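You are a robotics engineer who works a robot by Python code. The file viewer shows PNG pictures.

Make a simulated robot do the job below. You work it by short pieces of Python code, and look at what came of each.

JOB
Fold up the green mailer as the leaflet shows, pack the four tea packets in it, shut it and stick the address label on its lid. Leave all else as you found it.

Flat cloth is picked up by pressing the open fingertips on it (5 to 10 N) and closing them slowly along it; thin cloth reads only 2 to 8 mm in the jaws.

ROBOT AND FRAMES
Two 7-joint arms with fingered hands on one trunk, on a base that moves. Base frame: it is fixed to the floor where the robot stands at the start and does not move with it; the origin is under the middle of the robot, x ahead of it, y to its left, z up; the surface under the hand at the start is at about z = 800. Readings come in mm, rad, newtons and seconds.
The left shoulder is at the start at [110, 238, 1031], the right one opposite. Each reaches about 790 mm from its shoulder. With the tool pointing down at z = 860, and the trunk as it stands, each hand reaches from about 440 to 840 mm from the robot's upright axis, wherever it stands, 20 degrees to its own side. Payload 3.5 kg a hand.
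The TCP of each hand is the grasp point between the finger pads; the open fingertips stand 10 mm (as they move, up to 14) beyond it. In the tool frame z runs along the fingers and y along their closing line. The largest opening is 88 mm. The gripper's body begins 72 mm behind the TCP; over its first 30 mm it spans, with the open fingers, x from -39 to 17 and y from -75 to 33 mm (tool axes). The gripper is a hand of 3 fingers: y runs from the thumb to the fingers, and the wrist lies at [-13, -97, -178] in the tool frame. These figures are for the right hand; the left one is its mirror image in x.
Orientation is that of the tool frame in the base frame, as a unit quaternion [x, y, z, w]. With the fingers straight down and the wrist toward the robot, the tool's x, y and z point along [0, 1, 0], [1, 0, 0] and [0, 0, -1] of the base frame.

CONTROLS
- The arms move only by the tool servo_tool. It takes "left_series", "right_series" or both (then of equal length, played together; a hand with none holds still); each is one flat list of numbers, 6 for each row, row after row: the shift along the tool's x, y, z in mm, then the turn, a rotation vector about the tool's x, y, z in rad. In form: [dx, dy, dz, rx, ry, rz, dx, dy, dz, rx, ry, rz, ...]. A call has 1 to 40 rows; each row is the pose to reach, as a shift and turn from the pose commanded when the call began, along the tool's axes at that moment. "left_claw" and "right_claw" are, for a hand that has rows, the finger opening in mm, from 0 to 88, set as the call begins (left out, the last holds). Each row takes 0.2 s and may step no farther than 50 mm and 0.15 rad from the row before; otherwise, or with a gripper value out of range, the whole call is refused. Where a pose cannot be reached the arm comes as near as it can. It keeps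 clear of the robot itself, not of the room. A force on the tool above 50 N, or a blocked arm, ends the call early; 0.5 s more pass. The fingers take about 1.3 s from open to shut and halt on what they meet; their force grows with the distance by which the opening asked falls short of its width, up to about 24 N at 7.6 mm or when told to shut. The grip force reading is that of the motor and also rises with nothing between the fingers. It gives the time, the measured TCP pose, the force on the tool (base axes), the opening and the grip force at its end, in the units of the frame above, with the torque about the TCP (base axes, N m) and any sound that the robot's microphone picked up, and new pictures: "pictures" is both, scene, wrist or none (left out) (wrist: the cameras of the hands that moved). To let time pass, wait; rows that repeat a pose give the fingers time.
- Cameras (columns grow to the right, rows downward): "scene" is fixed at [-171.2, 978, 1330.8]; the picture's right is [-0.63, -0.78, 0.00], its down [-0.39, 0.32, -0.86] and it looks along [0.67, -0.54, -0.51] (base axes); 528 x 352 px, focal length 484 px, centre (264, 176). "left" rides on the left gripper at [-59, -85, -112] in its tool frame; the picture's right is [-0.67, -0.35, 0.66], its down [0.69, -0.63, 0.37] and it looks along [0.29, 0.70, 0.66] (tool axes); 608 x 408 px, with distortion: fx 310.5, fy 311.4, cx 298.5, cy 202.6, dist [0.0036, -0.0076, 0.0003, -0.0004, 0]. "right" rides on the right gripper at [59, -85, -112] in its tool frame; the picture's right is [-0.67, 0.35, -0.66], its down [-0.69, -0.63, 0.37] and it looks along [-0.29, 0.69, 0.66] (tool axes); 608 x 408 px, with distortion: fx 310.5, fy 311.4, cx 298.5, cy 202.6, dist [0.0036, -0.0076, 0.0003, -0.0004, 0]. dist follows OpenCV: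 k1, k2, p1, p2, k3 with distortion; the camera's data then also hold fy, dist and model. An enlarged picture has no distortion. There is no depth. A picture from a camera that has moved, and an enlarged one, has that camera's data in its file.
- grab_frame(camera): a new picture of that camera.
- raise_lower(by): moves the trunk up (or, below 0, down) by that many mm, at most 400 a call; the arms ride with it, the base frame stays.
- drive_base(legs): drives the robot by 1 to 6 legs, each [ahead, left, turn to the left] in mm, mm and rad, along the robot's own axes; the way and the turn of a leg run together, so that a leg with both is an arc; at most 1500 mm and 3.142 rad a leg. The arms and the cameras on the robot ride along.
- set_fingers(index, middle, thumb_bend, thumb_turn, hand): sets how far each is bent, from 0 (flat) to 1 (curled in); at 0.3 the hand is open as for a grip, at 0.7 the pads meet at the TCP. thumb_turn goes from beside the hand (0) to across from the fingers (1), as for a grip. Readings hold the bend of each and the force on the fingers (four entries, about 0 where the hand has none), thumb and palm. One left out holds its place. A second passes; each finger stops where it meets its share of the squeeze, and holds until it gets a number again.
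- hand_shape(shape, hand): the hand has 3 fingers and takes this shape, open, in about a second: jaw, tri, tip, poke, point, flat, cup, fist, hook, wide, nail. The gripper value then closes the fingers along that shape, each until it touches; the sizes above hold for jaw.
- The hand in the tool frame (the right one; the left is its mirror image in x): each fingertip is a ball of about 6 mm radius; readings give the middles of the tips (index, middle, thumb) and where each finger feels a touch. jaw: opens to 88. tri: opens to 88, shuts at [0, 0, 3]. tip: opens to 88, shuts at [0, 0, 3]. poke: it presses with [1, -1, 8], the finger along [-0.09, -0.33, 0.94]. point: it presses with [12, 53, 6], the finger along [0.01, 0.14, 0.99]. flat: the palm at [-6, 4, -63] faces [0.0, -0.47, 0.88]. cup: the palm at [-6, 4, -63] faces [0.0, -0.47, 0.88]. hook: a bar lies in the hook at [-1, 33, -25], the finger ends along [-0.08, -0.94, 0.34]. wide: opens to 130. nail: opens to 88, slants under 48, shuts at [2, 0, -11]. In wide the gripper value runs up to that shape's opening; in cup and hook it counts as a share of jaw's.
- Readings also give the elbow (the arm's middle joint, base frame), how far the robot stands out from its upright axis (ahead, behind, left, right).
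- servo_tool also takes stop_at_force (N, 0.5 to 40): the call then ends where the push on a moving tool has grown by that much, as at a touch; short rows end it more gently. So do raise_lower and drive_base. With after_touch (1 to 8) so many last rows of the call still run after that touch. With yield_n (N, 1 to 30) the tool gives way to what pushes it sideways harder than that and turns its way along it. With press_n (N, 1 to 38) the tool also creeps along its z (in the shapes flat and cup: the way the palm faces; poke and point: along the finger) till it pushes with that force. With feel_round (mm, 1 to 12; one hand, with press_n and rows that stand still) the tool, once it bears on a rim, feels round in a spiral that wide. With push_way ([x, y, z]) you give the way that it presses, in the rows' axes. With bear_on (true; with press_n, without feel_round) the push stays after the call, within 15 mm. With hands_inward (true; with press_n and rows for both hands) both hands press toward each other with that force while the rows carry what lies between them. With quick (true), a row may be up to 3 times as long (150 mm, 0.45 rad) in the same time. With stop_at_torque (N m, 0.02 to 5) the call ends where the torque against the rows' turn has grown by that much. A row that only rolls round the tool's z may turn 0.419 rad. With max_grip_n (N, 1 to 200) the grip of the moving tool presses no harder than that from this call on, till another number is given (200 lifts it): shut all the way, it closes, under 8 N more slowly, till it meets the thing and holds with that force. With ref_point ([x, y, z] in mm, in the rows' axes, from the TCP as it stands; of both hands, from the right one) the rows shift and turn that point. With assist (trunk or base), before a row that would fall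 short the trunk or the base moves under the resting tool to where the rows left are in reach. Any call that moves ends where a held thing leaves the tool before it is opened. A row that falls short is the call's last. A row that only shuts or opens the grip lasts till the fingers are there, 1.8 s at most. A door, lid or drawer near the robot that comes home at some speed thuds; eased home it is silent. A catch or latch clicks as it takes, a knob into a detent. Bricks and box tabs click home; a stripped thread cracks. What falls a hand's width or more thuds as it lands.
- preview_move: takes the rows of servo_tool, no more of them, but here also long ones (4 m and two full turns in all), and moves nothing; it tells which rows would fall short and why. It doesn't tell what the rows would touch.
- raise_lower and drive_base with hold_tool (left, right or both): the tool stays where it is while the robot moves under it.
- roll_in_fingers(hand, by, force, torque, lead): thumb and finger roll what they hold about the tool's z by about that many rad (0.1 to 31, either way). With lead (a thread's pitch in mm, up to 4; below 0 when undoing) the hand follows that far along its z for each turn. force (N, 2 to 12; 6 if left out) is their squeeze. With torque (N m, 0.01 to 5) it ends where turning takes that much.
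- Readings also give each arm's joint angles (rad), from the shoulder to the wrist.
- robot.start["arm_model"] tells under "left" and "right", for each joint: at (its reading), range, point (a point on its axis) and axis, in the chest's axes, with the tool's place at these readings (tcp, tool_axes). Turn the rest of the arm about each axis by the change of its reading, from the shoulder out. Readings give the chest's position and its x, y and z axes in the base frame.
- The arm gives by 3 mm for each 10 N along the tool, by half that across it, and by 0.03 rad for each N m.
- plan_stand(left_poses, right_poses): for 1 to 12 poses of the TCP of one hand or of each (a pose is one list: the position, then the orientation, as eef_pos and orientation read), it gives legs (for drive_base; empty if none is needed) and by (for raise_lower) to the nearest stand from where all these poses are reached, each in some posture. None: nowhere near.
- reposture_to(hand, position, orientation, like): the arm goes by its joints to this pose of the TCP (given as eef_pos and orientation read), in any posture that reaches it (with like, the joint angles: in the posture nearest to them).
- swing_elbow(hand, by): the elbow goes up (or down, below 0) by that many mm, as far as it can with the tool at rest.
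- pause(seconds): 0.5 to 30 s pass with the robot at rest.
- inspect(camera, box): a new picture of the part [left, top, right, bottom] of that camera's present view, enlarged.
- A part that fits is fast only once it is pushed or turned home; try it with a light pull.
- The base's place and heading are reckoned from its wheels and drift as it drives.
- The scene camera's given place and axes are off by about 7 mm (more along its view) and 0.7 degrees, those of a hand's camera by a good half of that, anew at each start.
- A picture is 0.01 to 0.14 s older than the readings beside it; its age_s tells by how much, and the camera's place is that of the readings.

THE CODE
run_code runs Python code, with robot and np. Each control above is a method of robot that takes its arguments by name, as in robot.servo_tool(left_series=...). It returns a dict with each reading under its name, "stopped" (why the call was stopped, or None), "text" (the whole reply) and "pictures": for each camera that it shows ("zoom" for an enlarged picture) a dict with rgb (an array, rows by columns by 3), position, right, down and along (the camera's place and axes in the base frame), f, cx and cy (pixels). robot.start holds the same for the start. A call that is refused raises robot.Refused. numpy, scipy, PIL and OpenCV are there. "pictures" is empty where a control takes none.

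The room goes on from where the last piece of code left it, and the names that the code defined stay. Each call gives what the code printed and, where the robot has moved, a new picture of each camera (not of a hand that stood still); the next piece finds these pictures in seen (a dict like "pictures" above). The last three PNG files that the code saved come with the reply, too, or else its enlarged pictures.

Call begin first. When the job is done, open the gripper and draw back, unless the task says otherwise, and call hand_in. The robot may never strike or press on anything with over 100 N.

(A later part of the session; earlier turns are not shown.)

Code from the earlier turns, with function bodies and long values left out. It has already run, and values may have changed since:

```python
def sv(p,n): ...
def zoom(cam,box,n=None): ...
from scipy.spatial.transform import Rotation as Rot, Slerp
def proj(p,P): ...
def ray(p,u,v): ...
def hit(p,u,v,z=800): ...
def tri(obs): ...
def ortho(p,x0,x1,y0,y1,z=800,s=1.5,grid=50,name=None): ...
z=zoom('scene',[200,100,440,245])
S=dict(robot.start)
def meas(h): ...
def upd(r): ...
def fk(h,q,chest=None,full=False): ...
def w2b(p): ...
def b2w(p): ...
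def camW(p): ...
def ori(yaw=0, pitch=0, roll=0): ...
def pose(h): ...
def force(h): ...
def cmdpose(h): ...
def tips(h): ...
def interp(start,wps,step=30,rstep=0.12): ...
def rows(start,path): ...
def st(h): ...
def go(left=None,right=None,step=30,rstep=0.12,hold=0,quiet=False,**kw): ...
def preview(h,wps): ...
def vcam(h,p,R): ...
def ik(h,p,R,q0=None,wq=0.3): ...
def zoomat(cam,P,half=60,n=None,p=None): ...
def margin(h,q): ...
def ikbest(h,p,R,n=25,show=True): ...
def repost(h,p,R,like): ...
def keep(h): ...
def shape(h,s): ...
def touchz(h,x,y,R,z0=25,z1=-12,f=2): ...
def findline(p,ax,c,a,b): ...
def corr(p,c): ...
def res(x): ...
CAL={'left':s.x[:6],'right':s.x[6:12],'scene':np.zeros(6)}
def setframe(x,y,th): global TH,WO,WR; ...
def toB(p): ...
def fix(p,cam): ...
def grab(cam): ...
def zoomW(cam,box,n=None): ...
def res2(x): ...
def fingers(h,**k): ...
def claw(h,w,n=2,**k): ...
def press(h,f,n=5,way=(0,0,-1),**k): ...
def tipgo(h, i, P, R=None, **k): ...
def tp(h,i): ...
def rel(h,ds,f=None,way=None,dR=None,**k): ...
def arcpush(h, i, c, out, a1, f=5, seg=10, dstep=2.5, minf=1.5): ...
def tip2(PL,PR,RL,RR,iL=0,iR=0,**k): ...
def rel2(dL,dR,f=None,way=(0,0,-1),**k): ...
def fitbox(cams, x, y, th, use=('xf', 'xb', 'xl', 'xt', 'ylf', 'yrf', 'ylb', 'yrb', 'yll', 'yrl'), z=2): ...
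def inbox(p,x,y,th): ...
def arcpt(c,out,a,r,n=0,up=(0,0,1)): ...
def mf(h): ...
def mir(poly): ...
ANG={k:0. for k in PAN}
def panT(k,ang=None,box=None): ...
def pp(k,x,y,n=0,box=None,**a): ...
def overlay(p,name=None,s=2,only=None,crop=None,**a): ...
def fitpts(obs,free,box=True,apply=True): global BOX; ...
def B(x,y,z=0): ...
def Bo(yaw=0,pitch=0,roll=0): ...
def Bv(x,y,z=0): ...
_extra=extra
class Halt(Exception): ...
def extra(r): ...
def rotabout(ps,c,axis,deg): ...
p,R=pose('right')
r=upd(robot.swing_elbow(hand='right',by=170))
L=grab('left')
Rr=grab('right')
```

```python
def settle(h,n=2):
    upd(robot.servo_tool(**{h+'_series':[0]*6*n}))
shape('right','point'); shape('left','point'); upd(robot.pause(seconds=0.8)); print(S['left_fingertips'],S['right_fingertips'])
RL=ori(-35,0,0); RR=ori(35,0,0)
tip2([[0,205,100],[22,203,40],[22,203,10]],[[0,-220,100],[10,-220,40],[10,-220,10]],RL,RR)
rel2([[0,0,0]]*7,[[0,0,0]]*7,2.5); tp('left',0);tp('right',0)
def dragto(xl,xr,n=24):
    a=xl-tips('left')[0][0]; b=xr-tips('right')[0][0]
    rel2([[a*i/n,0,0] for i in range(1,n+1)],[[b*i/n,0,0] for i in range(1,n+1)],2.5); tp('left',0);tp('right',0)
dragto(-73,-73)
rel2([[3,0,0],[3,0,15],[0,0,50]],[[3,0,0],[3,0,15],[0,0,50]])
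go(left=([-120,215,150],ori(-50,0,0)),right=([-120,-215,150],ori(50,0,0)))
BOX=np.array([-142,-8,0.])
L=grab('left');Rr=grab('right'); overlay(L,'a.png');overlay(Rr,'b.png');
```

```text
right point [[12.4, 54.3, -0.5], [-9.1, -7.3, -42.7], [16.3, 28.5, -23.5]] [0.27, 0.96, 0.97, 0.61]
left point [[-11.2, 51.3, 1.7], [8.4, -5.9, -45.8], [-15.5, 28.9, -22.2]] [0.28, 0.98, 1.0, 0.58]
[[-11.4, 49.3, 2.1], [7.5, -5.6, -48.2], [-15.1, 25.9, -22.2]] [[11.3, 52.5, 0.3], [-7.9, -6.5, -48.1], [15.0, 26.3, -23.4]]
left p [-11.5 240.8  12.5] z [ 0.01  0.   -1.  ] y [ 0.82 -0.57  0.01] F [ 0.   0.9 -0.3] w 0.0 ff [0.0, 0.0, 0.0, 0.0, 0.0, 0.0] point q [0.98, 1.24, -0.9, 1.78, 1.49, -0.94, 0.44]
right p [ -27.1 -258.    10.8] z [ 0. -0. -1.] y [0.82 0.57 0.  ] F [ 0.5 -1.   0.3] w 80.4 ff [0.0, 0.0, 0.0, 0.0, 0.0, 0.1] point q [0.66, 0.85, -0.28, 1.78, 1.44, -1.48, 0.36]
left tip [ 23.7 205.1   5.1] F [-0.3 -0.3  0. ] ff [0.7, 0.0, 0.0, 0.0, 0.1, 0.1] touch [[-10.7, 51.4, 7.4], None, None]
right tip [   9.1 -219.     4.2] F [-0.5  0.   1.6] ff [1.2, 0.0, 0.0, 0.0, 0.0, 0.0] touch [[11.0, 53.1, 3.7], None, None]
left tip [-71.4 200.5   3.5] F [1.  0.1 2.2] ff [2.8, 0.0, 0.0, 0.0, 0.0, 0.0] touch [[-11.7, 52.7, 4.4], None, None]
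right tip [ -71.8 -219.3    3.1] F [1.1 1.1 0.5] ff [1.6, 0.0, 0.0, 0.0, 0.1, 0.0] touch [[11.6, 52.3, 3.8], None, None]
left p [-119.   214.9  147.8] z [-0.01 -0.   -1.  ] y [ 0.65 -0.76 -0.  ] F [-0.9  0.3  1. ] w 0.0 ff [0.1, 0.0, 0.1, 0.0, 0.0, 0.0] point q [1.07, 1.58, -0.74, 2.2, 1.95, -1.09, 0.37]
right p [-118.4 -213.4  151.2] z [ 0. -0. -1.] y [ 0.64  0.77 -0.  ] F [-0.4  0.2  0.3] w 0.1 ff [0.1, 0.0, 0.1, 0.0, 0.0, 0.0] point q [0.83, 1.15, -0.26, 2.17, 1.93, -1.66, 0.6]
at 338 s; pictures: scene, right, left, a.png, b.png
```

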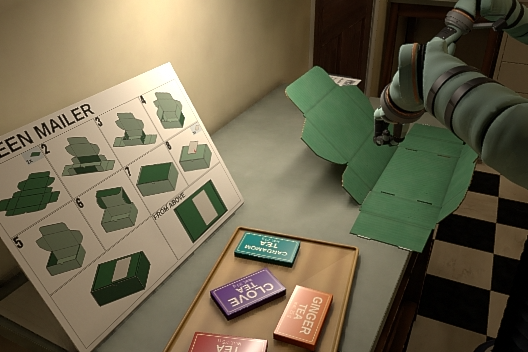

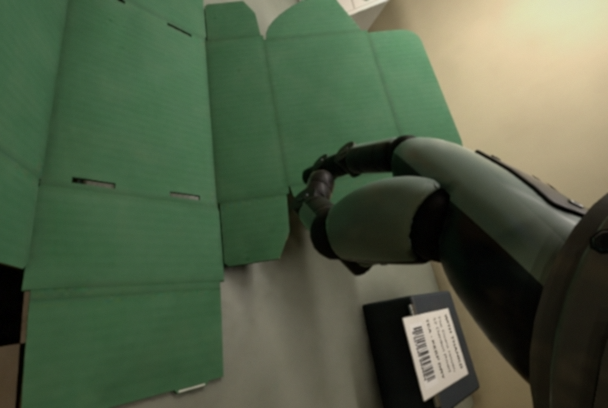

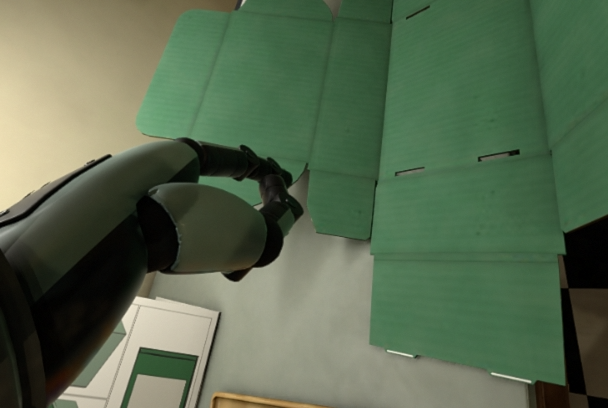

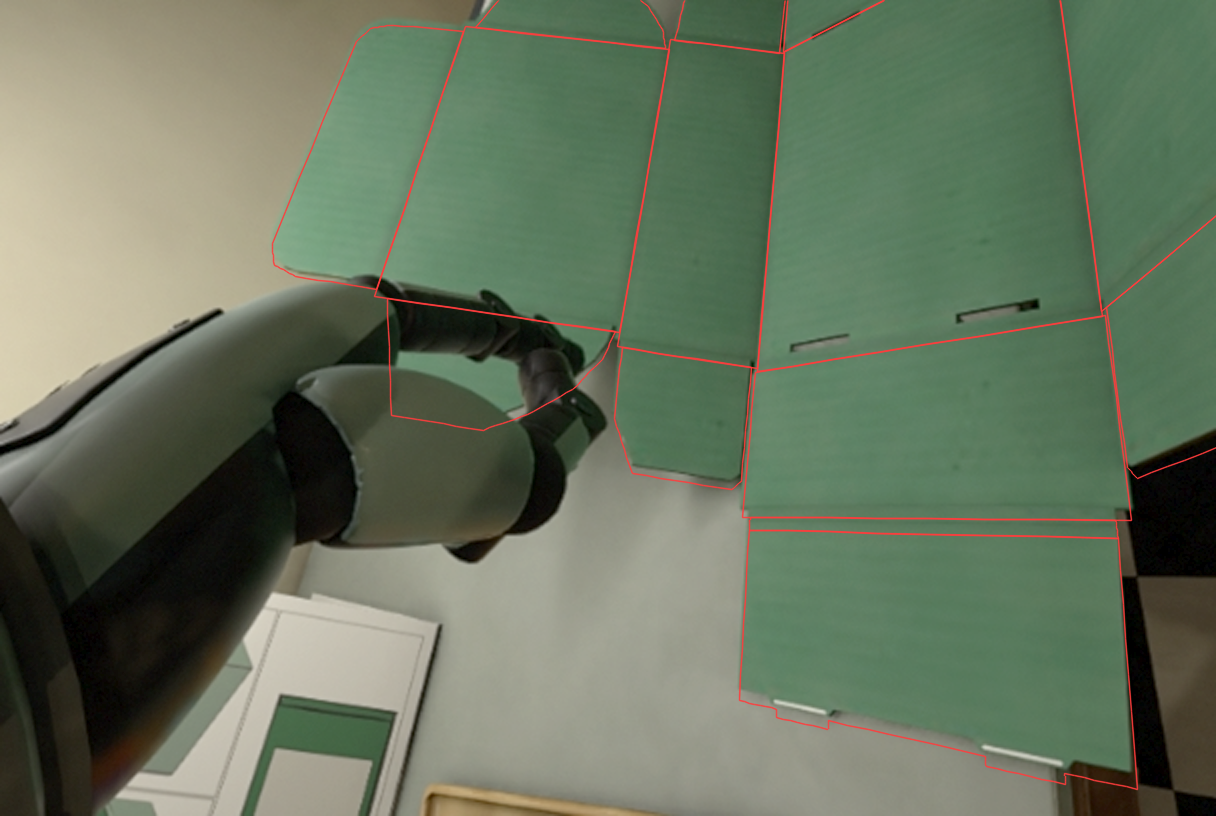

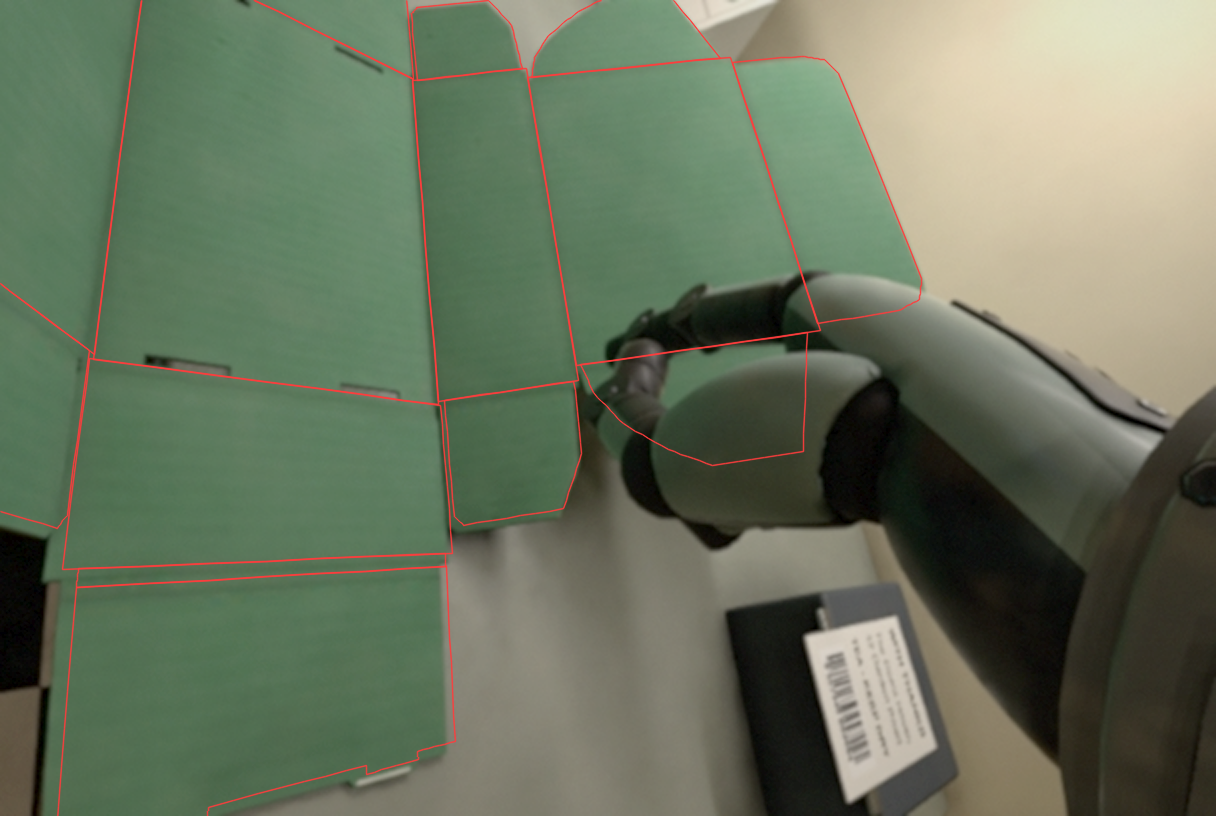

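```python
fitpts([(L,2,'iL',-64,265,1130,770),(L,2,'sL',-70,187,1128,510),(L,2,'sL',70,187,743,510),(L,2,'ebL',124,175,632,465),
(Rr,2,'sR',-70,-187,43,581),(Rr,2,'iR',64,-265,447,753),(Rr,2,'ebR',124,-175,562,516),(Rr,2,'lid',275.2,101.5,729,60)],['back'])
def checkpath(h,wps,q0=None):
    q=np.array(S[h+'_joint angles']) if q0 is None else q0
    for p,R in wps:
        q,e=ik(h,p,R,q); print(np.round(p),'e %.1f m %.2f'%(e,margin(h,q).min()),np.round(q,2))
RL=Bo(-90,1,28); print(RL[:,2])
checkpath('left',[(B(-10,90,60),RL),(B(-10,90,12),RL)])
def roy(deg): return Rot.from_rotvec(np.radians(deg)*Bv(0,1,0)).as_matrix()
offF=np.array([10,84,-19.])
def backpose(a,r,n,y,yaw,roll,pitch=12):
    R=roy(roll)@Bo(yaw,pitch,0); P=arcpt(B(69,y,1),Bv(1,0,0),a,r,n); return (P-R@offF,R)
path=[backpose(41,125,35,-200,85,0),backpose(41,125,35,-100,85,0),backpose(70,125,20,-100,88,10),backpose(95,120,9,-100,92,25),backpose(135,115,8,-100,95,40)]
print(path[-1][1]@[0,-.47,.88]); checkpath('right',path)
```

```text
fit [-143.577, -11.894, -0.01, 41.404] res [0.4, 2.4, 0.5, -0.1, -0.3, -1.5, 0.5, -1.1, 1.7, -0.5, -0.1, 1.2, -1.4, 1.2, 1.8, 0.5]
[ 0.46929763 -0.02001845 -0.88281312]
[-153.   78.   60.] e 0.0 m 0.14 [ 0.96  1.11 -0.89  2.37  1.23 -1.08  0.04]
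[-153.   78.   12.] e 0.0 m 0.21 [ 0.85  1.05 -0.94  2.31  1.09 -1.01 -0.03]
[-0.60030442 -0.26983266 -0.74974992]
[  43. -293.   21.] e 0.0 m 0.61 [ 1.14  0.64 -0.12  0.65  2.12 -2.02 -0.87]
[  44. -193.   21.] e 0.0 m 0.86 [ 1.09  0.52 -0.18  0.91  2.01 -1.86 -0.71]
[ -14. -192.   75.] e 0.0 m 0.53 [ 1.06  0.67 -0.31  1.17  2.33 -2.01 -0.33]
[ -82. -190.   83.] e 0.0 m 0.21 [ 1.01  0.78 -0.44  1.31  2.65 -2.09 -0.1 ]
[-162. -189.   50.] e 0.0 m 0.06 [ 0.84  0.84 -0.51  1.47  2.8  -2.07  0.01]
at 338 s; pictures: none, as the robot has not moved
```

```python
shape('left','jaw'); shape('right','flat'); fingers('right',thumb_turn=0.9,thumb_bend=1.0); upd(robot.pause(seconds=0.6)); print(S['right_fingertips'])
go(left=[(B(-8,90,90),RL),(B(-8,90,17),RL)])
press('left',22,n=8,bear_on=True); print(S['left_finger forces'])
r=upd(robot.swing_elbow(hand='right',by=70)); _extra(r)
p0=backpose(41,125,35,-205,85,0)
go(right=[(p0[0]+[-40,0,90],p0[1]),p0])
go(right=backpose(41,125,35,-100,85,0),step=6,stop_at_force=3); print(tips('right'))
```

```text
left jaw [[-5.3, 49.5, 2.0], [9.4, 46.0, 4.1], [-1.7, -42.7, 3.4]] [0.3, 0.34, 0.33, 0.96]
right flat [[10.2, 80.0, -18.4], [-8.8, 82.6, -8.8], [33.8, 47.2, -38.7]] [0.0, 0.07, 0.72, 0.15]
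right [[10.1, 79.4, -20.2], [-9.1, 89.0, -15.6], [32.5, 35.0, -39.3]] [0.0, 0.0, 0.98, 0.1] [0.1, 0.1, 0.0, 0.0, 0.0, 0.0]
[[10.1, 79.4, -20.2], [-9.1, 89.0, -15.6], [30.9, 34.6, -40.3]]
left p [-151.5   79.    15.2] z [ 0.47 -0.03 -0.88] y [-0.02 -1.    0.02] F [-0.4  0.6 -0.4] w 81.5 ff [0.0, 0.0, 0.1, 0.1, 0.1, 0.0] jaw q [0.87, 1.07, -0.94, 2.32, 1.1, -1.01, -0.02]
left p [-152.4   77.8    9.7] z [ 0.48 -0.03 -0.88] y [-0.02 -1.    0.03] F [ 1.5  2.1 24.1] w 84.6 ff [13.6, 0.0, 0.0, 0.0, 10.2, 0.0] jaw q [0.85, 1.06, -0.95, 2.31, 1.07, -0.98, -0.04]
[[-155.4, 26.7, 7.4], [-143.6, 27.6, 12.5], [-150.5, 128.8, 8.3]]
[13.6, 0.0, 0.0, 0.0, 10.2, 0.0]
right p [  40.3 -295.9   19.4] z [ 0.02  0.21 -0.98] y [0.09 0.97 0.21] F [-0.1  0.1  0.1] w 39.7 ff [0.0, 0.0, 0.1, 0.0, 0.0, 0.1] fingers q [1.17, 0.77, -0.49, 0.67, 2.41, -1.86, -0.96]
right p [  44.7 -191.6   20.5] z [ 0.02  0.2  -0.98] y [0.09 0.97 0.2 ] F [-0.2 -1.   0.4] w 39.7 ff [0.1, 0.1, 0.1, 0.1, 0.1, 0.0] fingers q [1.14, 0.67, -0.54, 0.92, 2.24, -1.64, -0.81]
[[  41.61793718 -117.3397724    56.43983538]
 [  61.70637893 -108.86420285   53.87483463]
 [  16.58627131 -164.21062578   66.28609391]]
at 356 s; pictures: scene, right, left
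```

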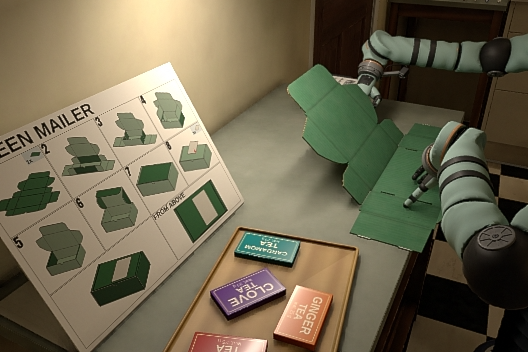

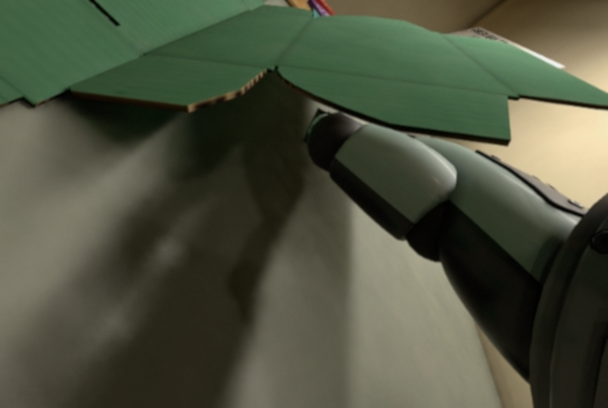

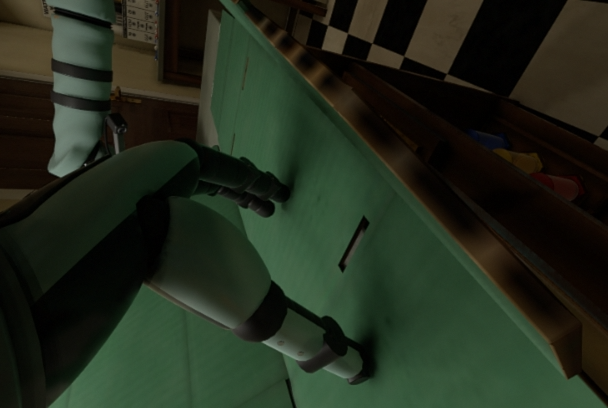

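```python
go(right=[p0,(p0[0]+[-20,0,50],p0[1])],quiet=True)
fingers('right',thumb_turn=0.95,thumb_bend=0.4); fingers('right',thumb_turn=0.95,thumb_bend=1.0); upd(robot.pause(seconds=0.6)); print(S['right_fingertips'],S['right_bend'])
go(right=[p0],quiet=True)
go(right=backpose(41,125,35,-95,85,0),step=6,stop_at_force=3); print(tips('right'))
for seg in [[(50,125,30,-95,86,3),(58,125,25,-95,87,6)],[(66,125,20,-95,88,9),(74,124,16,-95,89,12),(82,122,12,-95,90,15)]]:
    go(right=[backpose(*s) for s in seg],step=8,hold=2); print(mf('right'),S['left_finger forces'],np.round(force('left'),1))
```

```text
right [[10.1, 79.4, -20.2], [-9.1, 89.0, -15.6], [68.4, -30.9, -25.1]] [0.0, 0.0, 0.39, 0.32] [0.1, 0.0, 0.0, 0.0, 0.1, 0.0]
right [[10.1, 79.4, -20.2], [-9.1, 89.0, -15.6], [31.1, 30.7, -31.3]] [0.0, 0.0, 0.98, 0.26] [0.1, 0.1, 0.1, 0.1, 0.0, 0.0]
[[10.1, 79.4, -20.2], [-9.1, 89.0, -15.6], [28.8, 31.4, -34.6]] [0.0, 0.0, 1.0, 0.22]
right p [  45.2 -186.6   20.4] z [ 0.02  0.21 -0.98] y [0.09 0.97 0.21] F [ 0.1 -0.1  0.1] w 39.7 ff [0.0, 0.0, 0.0, 0.0, 0.1, 0.2] fingers q [1.14, 0.67, -0.54, 0.93, 2.24, -1.63, -0.81]
[[  41.97358057 -112.43760666   56.53833101]
 [  62.07809322 -103.96423019   54.09487801]
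 [  15.2151959  -158.79426476   66.3025053 ]]
right p [  12.6 -186.2   58.3] z [-0.1   0.21 -0.97] y [0.08 0.98 0.2 ] F [ 2.6 -1.6 -0.1] w 50.6 ff [0.1, 0.0, 0.0, 0.1, 1.5, 0.1] fingers q [1.16, 0.77, -0.6, 1.08, 2.39, -1.72, -0.61]
[ 1.1  0.1 -0.1] [13.4, 0.0, 0.0, 0.0, 9.1, 0.0] [ 0.5 -1.5 22.3]
right p [ -45.6 -188.5   82.3] z [-0.25  0.21 -0.95] y [0.06 0.98 0.2 ] F [ 0.8  0.  -0.5] w 49.4 ff [0.0, 0.1, 0.0, 0.1, 1.3, 0.0] fingers q [1.11, 0.89, -0.63, 1.3, 2.57, -1.79, -0.4]
[ 1.5 -0.1 -0.8] [13.4, 0.0, 0.0, 0.0, 9.3, 0.0] [-0.3 -1.6 22.3]
at 374 s; pictures: scene, right, left
```

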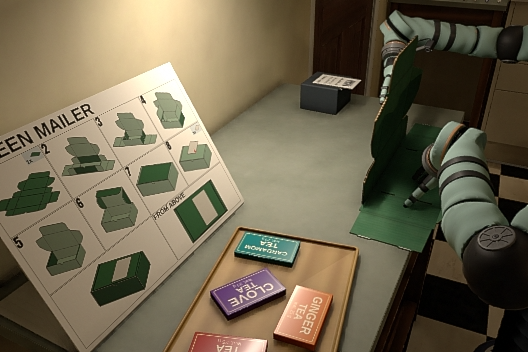

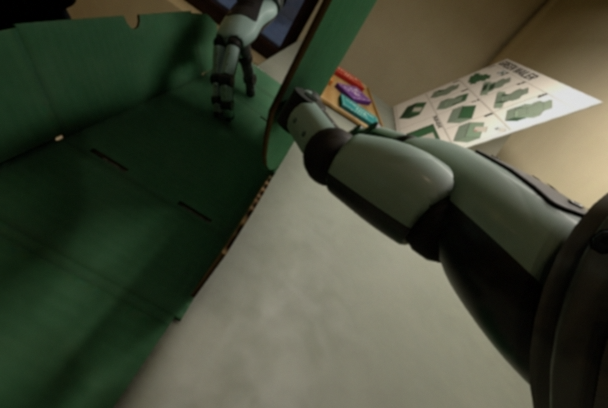

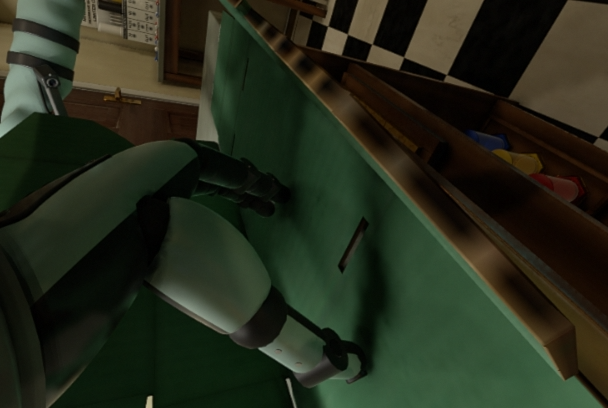

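```python
for seg in [[(90,122,12,-95,91,17),(98,122,12,-95,92,20)],[(106,122,12,-95,93,22),(114,122,12,-95,94,24)]]:
    go(right=[backpose(*s) for s in seg],step=8,hold=2); print(mf('right'),S['left_finger forces'],np.round(force('left'),1))
Rr=grab('right'); overlay(Rr,'a.png',back=112,lid=10,dR=12); overlay(grab('left'),'b.png',back=112,lid=10,dR=12);
```

```text
right p [ -82.2 -183.9   85.3] z [-0.34  0.21 -0.92] y [0.06 0.98 0.2 ] F [2.  0.3 0.9] w 49.4 ff [0.0, 0.1, 0.1, 0.0, 1.1, 0.0] fingers q [1.06, 0.94, -0.65, 1.42, 2.65, -1.8, -0.31]
[0.9 0.2 0.4] [13.9, 0.0, 0.0, 0.0, 8.8, 0.0] [-0.1 -0.9 23.2]
right p [-116.8 -186.7   78.5] z [-0.41  0.21 -0.89] y [0.03 0.98 0.22] F [ 0.7  0.4 -0.2] w 50.4 ff [0.0, 0.0, 0.0, 0.1, 0.9, 0.0] fingers q [1.0, 0.97, -0.66, 1.51, 2.7, -1.8, -0.29]
[ 1.3 -0.4  0. ] [13.4, 0.0, 0.0, 0.0, 9.2, 0.0] [ 0.  -0.7 22.6]
at 380 s; pictures: scene, right, a.png, b.png
```

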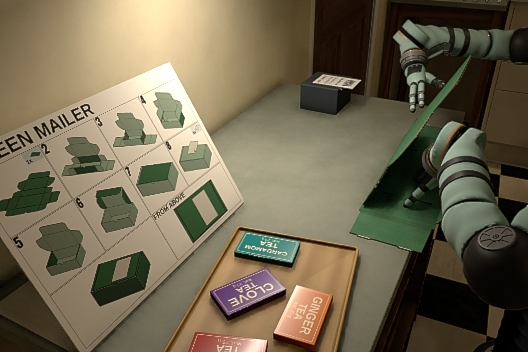

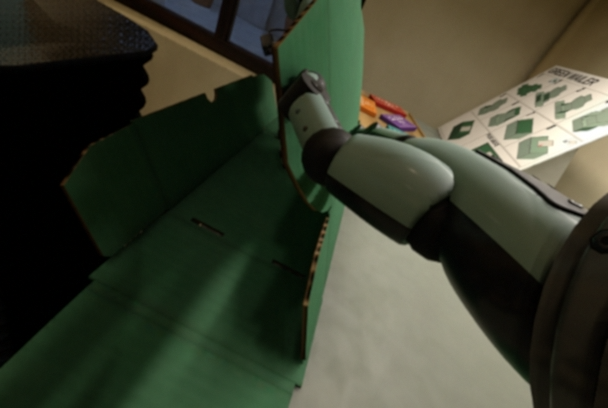

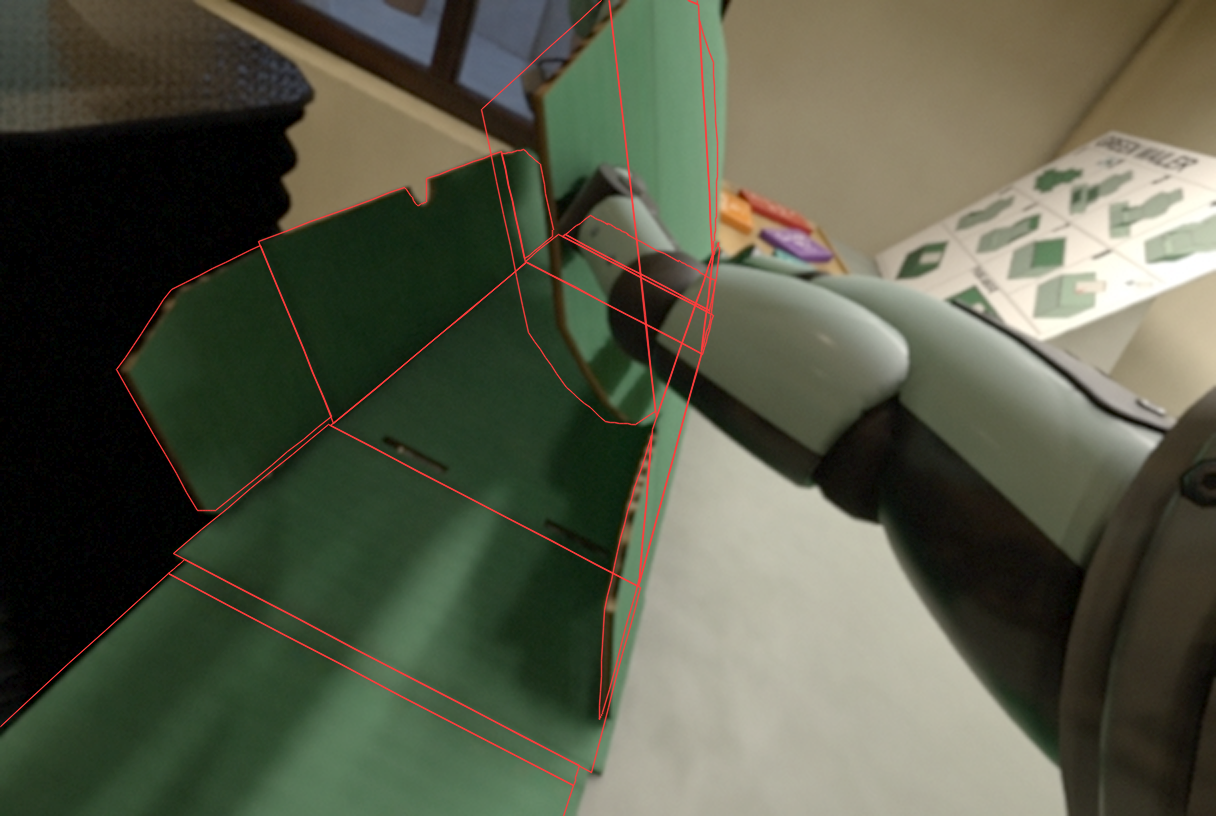

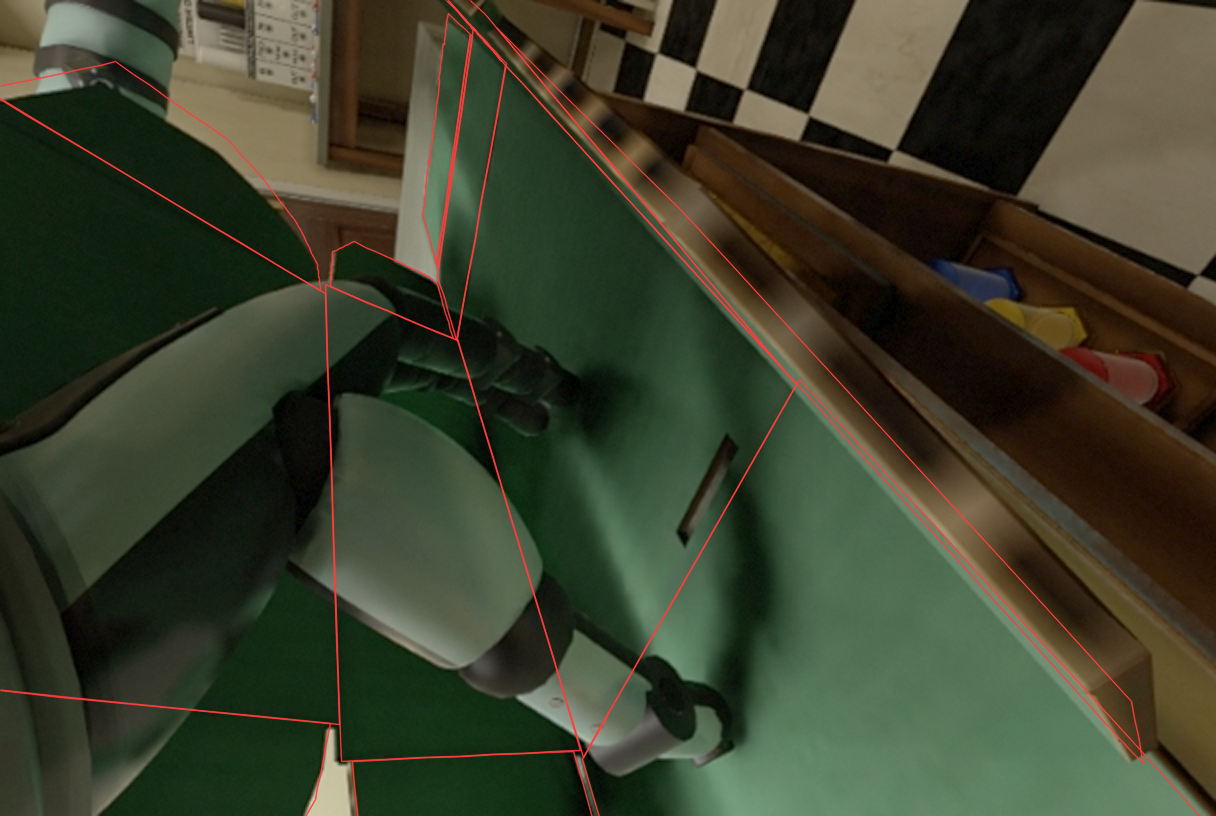

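```python
go(right=[backpose(118,122,12,-95,94,25),backpose(123,122,12,-95,94,26)],step=6,hold=3); print(mf('right'),S['left_finger forces'],np.round(force('left'),1))
overlay(grab('left'),'a.png',back=122,lid=6,dR=12)
upd(robot.pause(seconds=6)); print(force('right'),S['right_finger forces'])
go(right=[backpose(a,122,12,-95,92,20) for a in (114,106,98,90,82,74)],step=8,hold=3); print(mf('right'),S['right_finger forces'])
ANG.update(back=88,lid=0)
L=grab('left');Rr=grab('right'); overlay(L,'b.png');overlay(Rr,'c.png');
```

```text
right p [-132.9 -182.3   70. ] z [-0.43  0.21 -0.88] y [0.04 0.98 0.21] F [1.1 0.2 0.8] w 77.5 ff [0.8, 0.1, 0.0, 0.0, 0.0, 0.1] fingers q [0.96, 0.99, -0.66, 1.57, 2.69, -1.77, -0.27]
[1.  0.1 0.5] [14.2, 0.1, 0.0, 0.1, 8.8, 0.1] [ 0.3 -0.8 22.4]
[ 1.2634739  -0.86234199 -0.1       ] [0.9, 0.0, 0.0, 0.0, 0.0, 0.1]
right p [ -32.2 -186.6   76.1] z [-0.34  0.21 -0.91] y [0.05 0.98 0.21] F [0.4 0.  0.5] w 80.2 ff [0.1, 0.0, 0.0, 0.1, 0.1, 0.1] fingers q [1.2, 0.8, -0.69, 1.07, 2.68, -1.94, -0.39]
[ 0.2 -0.1  0.2] [0.1, 0.0, 0.0, 0.1, 0.1, 0.1]
at 395 s; pictures: scene, right, a.png, b.png, c.png
```

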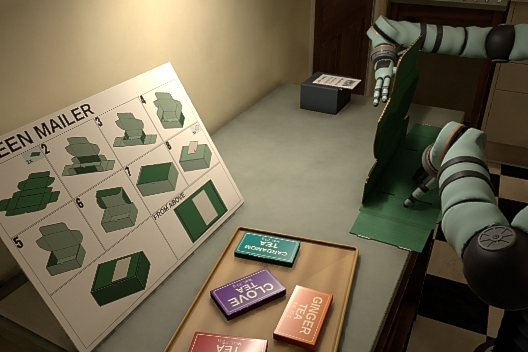

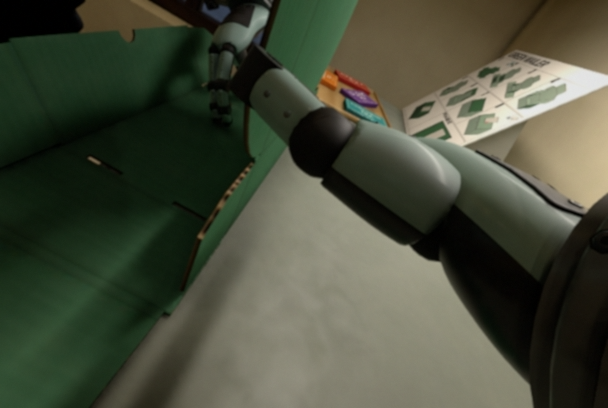

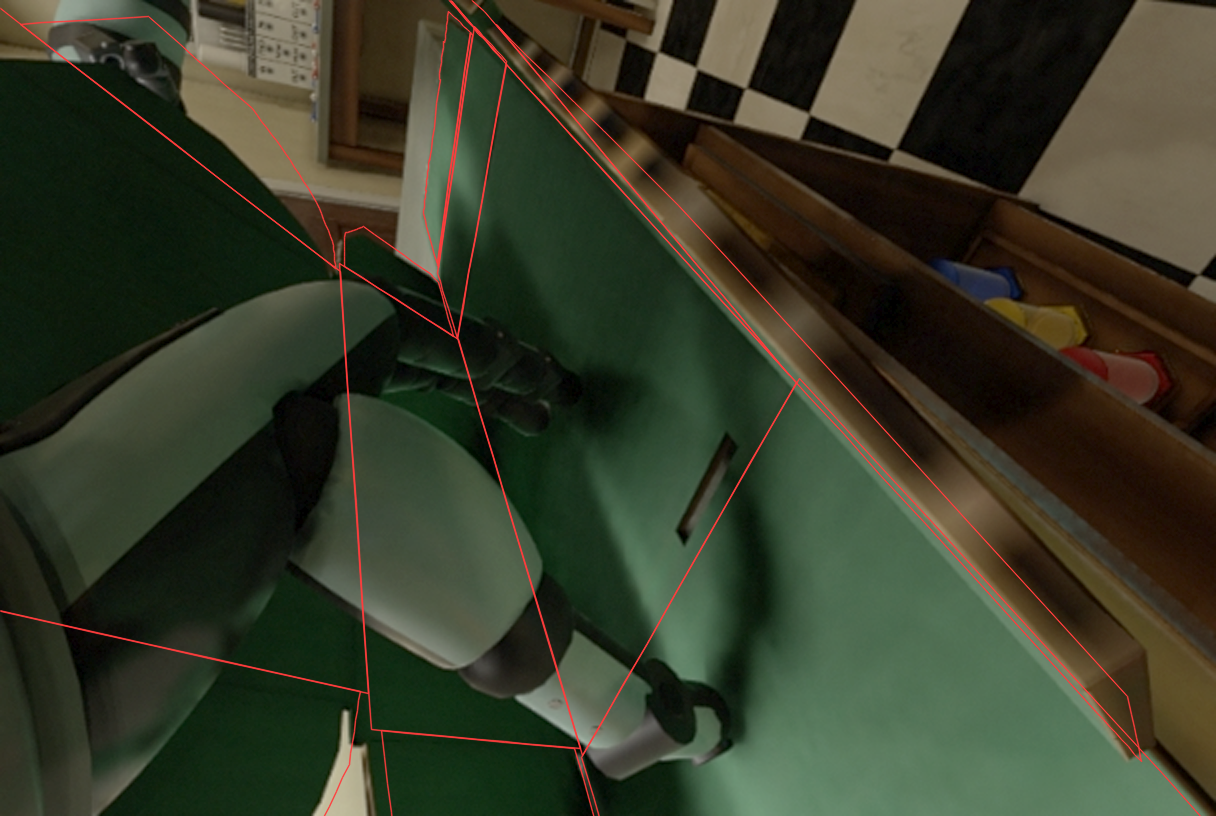

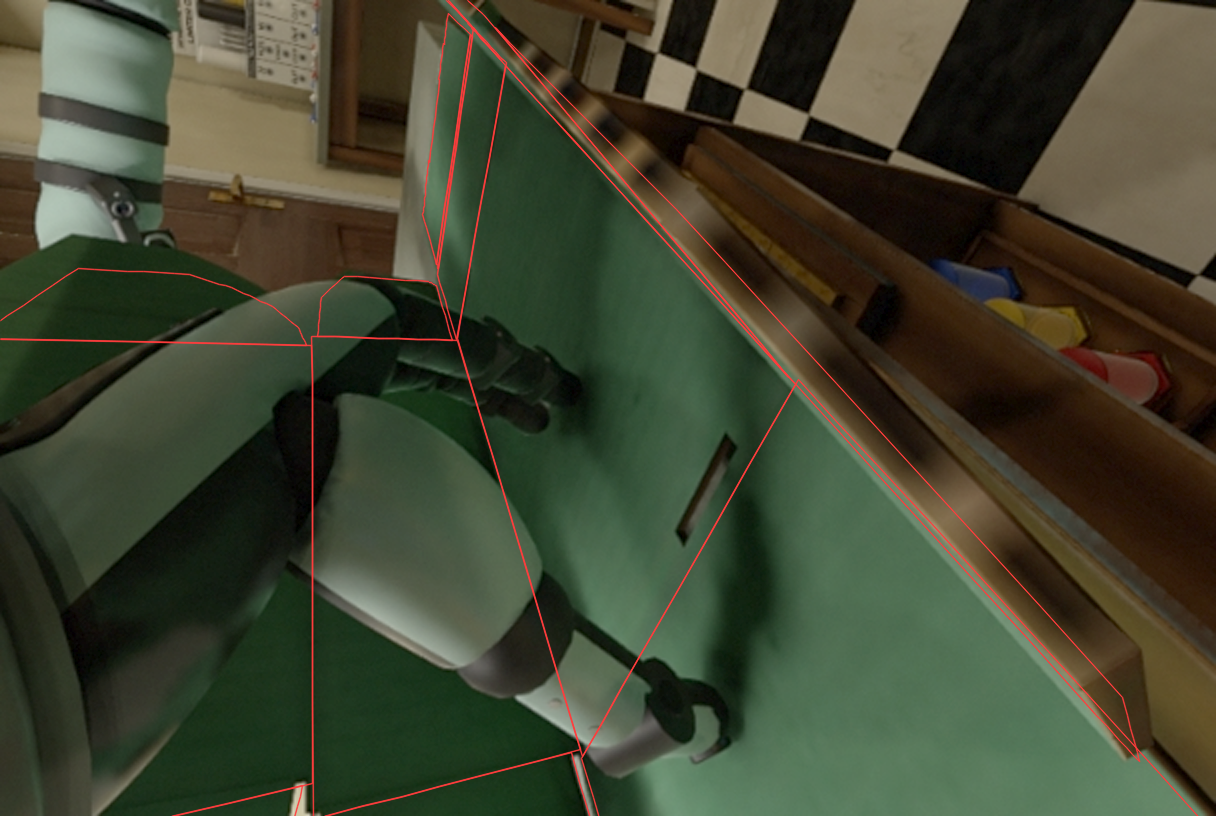

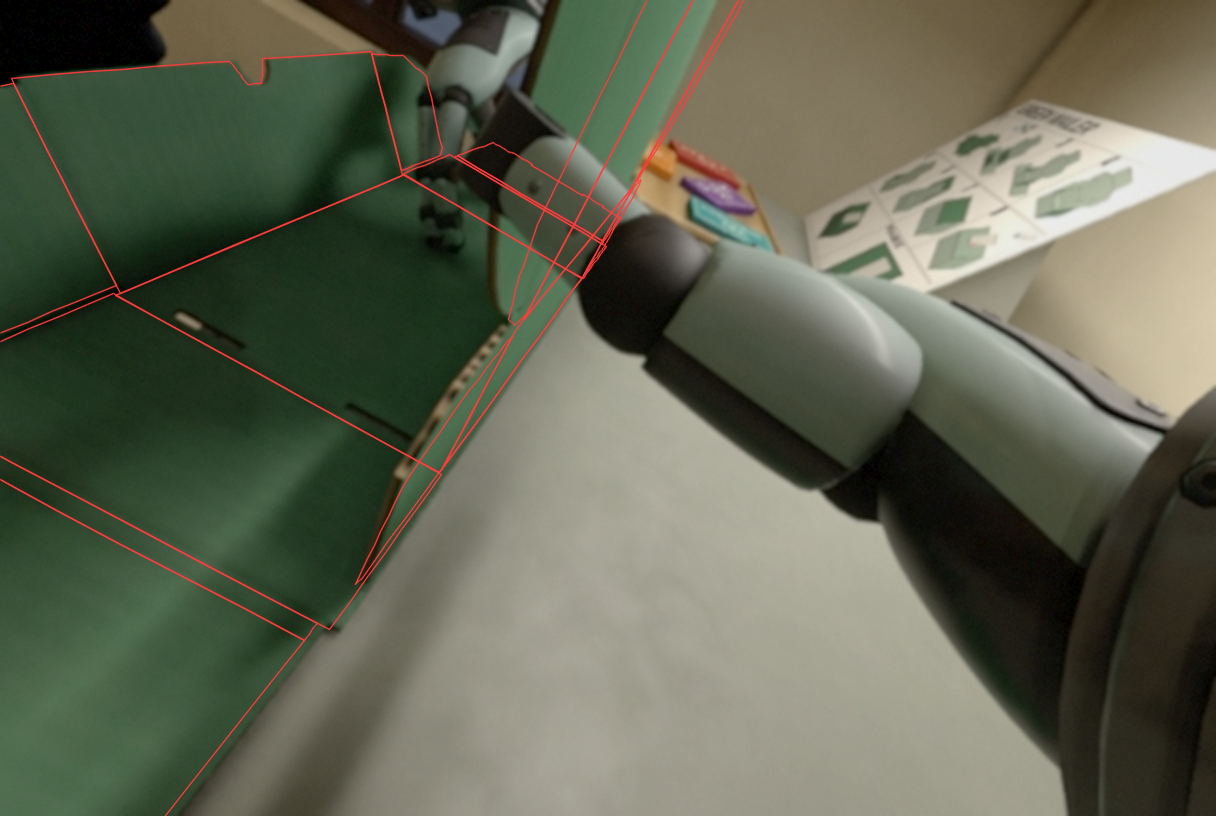

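```python
p,R=pose('right'); go(right=[(p+[15,-20,0],R),(p+[15,-100,10],R),([-100,-290,130],Bo(70,0,0))],quiet=True)
shape('right','point')
RL=Bo(-90,1,5)
go(left=[(pose('left')[0]+[0,0,14],pose('left')[1]),(B(6,60,26),RL),(B(6,60,16),RL)])
press('left',22,n=8,bear_on=True); print(S['left_finger forces'],S['right_fingertips'])
RR=Bo(65,0,0); Cf=B(-69,-60,1); O=Bv(-1,0,0)
tipgo('right',0,[B(-135,-215,110),B(-135,-60,110),B(-128,-60,52)],RR)
tipgo('right',0,[B(-110,-60,52),arcpt(Cf,O,75,58,7),arcpt(Cf,O,90,58,6),arcpt(Cf,O,105,58,6),arcpt(Cf,O,119,58,6)],RR,step=6,hold=3); print(mf('right'),S['right_finger forces'],S['left_finger forces'])
overlay(grab('right'),'a.png',front=118)
upd(robot.pause(seconds=6)); print(force('right'),S['right_finger forces'])
tipgo('right',0,[arcpt(Cf,O,105,58,6),arcpt(Cf,O,90,58,6),arcpt(Cf,O,70,58,10)],RR,step=8,hold=2)
ANG.update(front=90,back=91)
L=grab('left');Rr=grab('right'); overlay(L,'b.png');overlay(Rr,'c.png');
```

```text
right point [[12.0, 54.4, -2.2], [-8.7, -6.4, -45.5], [16.3, 23.1, -20.8]] [0.27, 0.97, 0.98, 0.64]
left p [-137.3   51.2   13.4] z [ 0.08 -0.01 -1.  ] y [-0.02 -1.    0.01] F [ 0.  -0.2  0.7] w 88.0 ff [0.0, 0.1, 0.0, 0.0, 0.0, 0.0] jaw q [1.13, 0.95, -1.04, 2.0, 1.71, -1.11, -0.12]
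left p [-136.6   49.7    9.9] z [ 0.09 -0.03 -1.  ] y [-0.01 -1.    0.03] F [-0.4  5.2 23.4] w 86.0 ff [0.1, 18.9, 0.1, 0.0, 4.3, 0.1] jaw q [1.1, 0.95, -1.03, 2.0, 1.7, -1.07, -0.15]
[[-142.8, 0.8, 8.8], [-127.6, -0.6, 9.0], [-136.0, 100.2, 7.6]]
[0.1, 18.9, 0.1, 0.0, 4.3, 0.1] [[11.1, 52.1, -0.6], [-8.3, -6.2, -47.8], [14.6, 26.4, -22.6]]
  > right hand out of reach, approached as far as the arm can: row 7 (row 7: joint 4 at its end (1 is at the shoulder); short by 5.0 mm and 0.0 rad)
Traceback (most recent call last):
  File "code53", line 7, in <module>
    tipgo('right',0,[B(-135,-215,110),B(-135,-60,110),B(-128,-60,52)],RR)
    ~~~~~^^^^^^^^^^^^^^^^^^^^^^^^^^^^^^^^^^^^^^^^^^^^^^^^^^^^^^^^^^^^^^^^
  File "code18", line 7, in tipgo
    return go(**{h:[(p-r@off,r) for p,r in zip(P,Rs)]},**k)
  File "code6", line 60, in go
    r=upd(robot.servo_tool(**a,**kw)); extra(r); i+=m
                                       ~~~~~^^^
  File "code37", line 5, in extra
    if 'out of reach' in r['text']: raise Halt('out of reach')
                                    ^^^^^^^^^^^^^^^^^^^^^^^^^^
Halt: out of reach
at 407 s; pictures: scene, right, left
```

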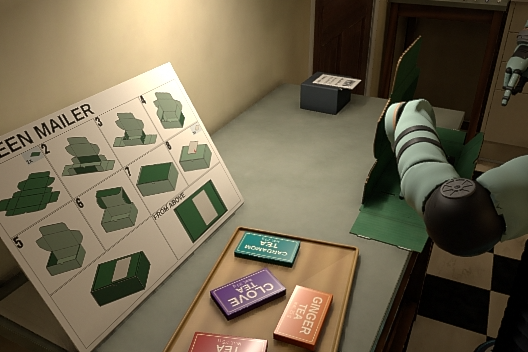

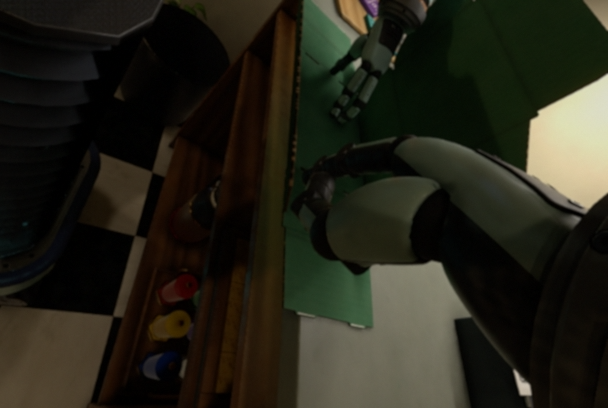

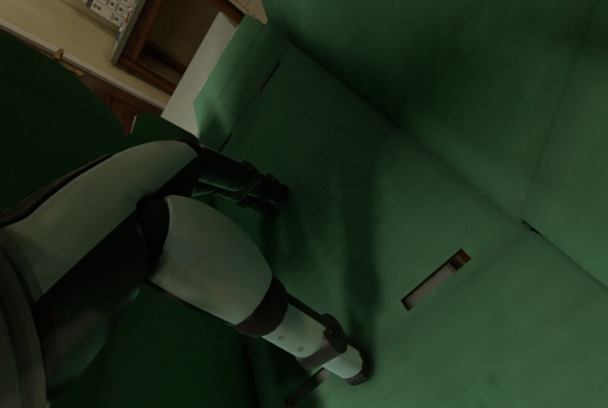

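```python
st('right')
go(right=([-170,-230,140],Bo(55,0,0)),quiet=True)
go(left=[(pose('left')[0]+[0,0,30],RL),(B(-10,70,120),RL),(B(-20,215,150),Bo(-60,0,0))],quiet=True)
r=upd(robot.drive_base(legs=[[-70,0,0]],hold_tool='both')); extra(r); print(S['robot x, y, heading'],S['stands out'])
go(left=(B(-10,215,150),Bo(-55,0,0)),right=(B(-10,-215,150),Bo(55,0,0)))
ANG.update(front=56.6,back=91)
L=grab('left');Rr=grab('right'); overlay(L,'a.png');overlay(Rr,'b.png');
```

```text
right p [-288.9 -277.5  109.4] z [ 0.   -0.01 -1.  ] y [ 0.43  0.9  -0.01] F [ 1.1 -0.2 -0.3] w 0.0 ff [0.0, 0.0, 0.1, 0.0, 0.0, 0.1] point q [-0.65, 1.58, 0.78, 2.52, 2.14, -1.02, -0.2]
[-156.3, -42.4, 0.387] [531.0, 252.0, 566.0, 534.0]
left p [-151.3  204.3  150.3] z [-0. -0. -1.] y [ 0.56 -0.83 -0.  ] F [0.5 0.6 0.5] w 87.8 ff [0.0, 0.0, 0.0, 0.0, 0.1, 0.1] jaw q [1.23, 1.46, -0.86, 2.03, 2.04, -1.14, 0.2]
right p [-155.3 -228.4  150.9] z [-0.  0. -1.] y [0.58 0.82 0.  ] F [0.5 0.2 0.2] w 0.0 ff [0.1, 0.1, 0.1, 0.0, 0.0, 0.0] point q [-0.81, 2.38, 0.92, 1.86, 2.52, -0.65, -0.36]
at 414 s; pictures: scene, right, left, a.png, b.png
```

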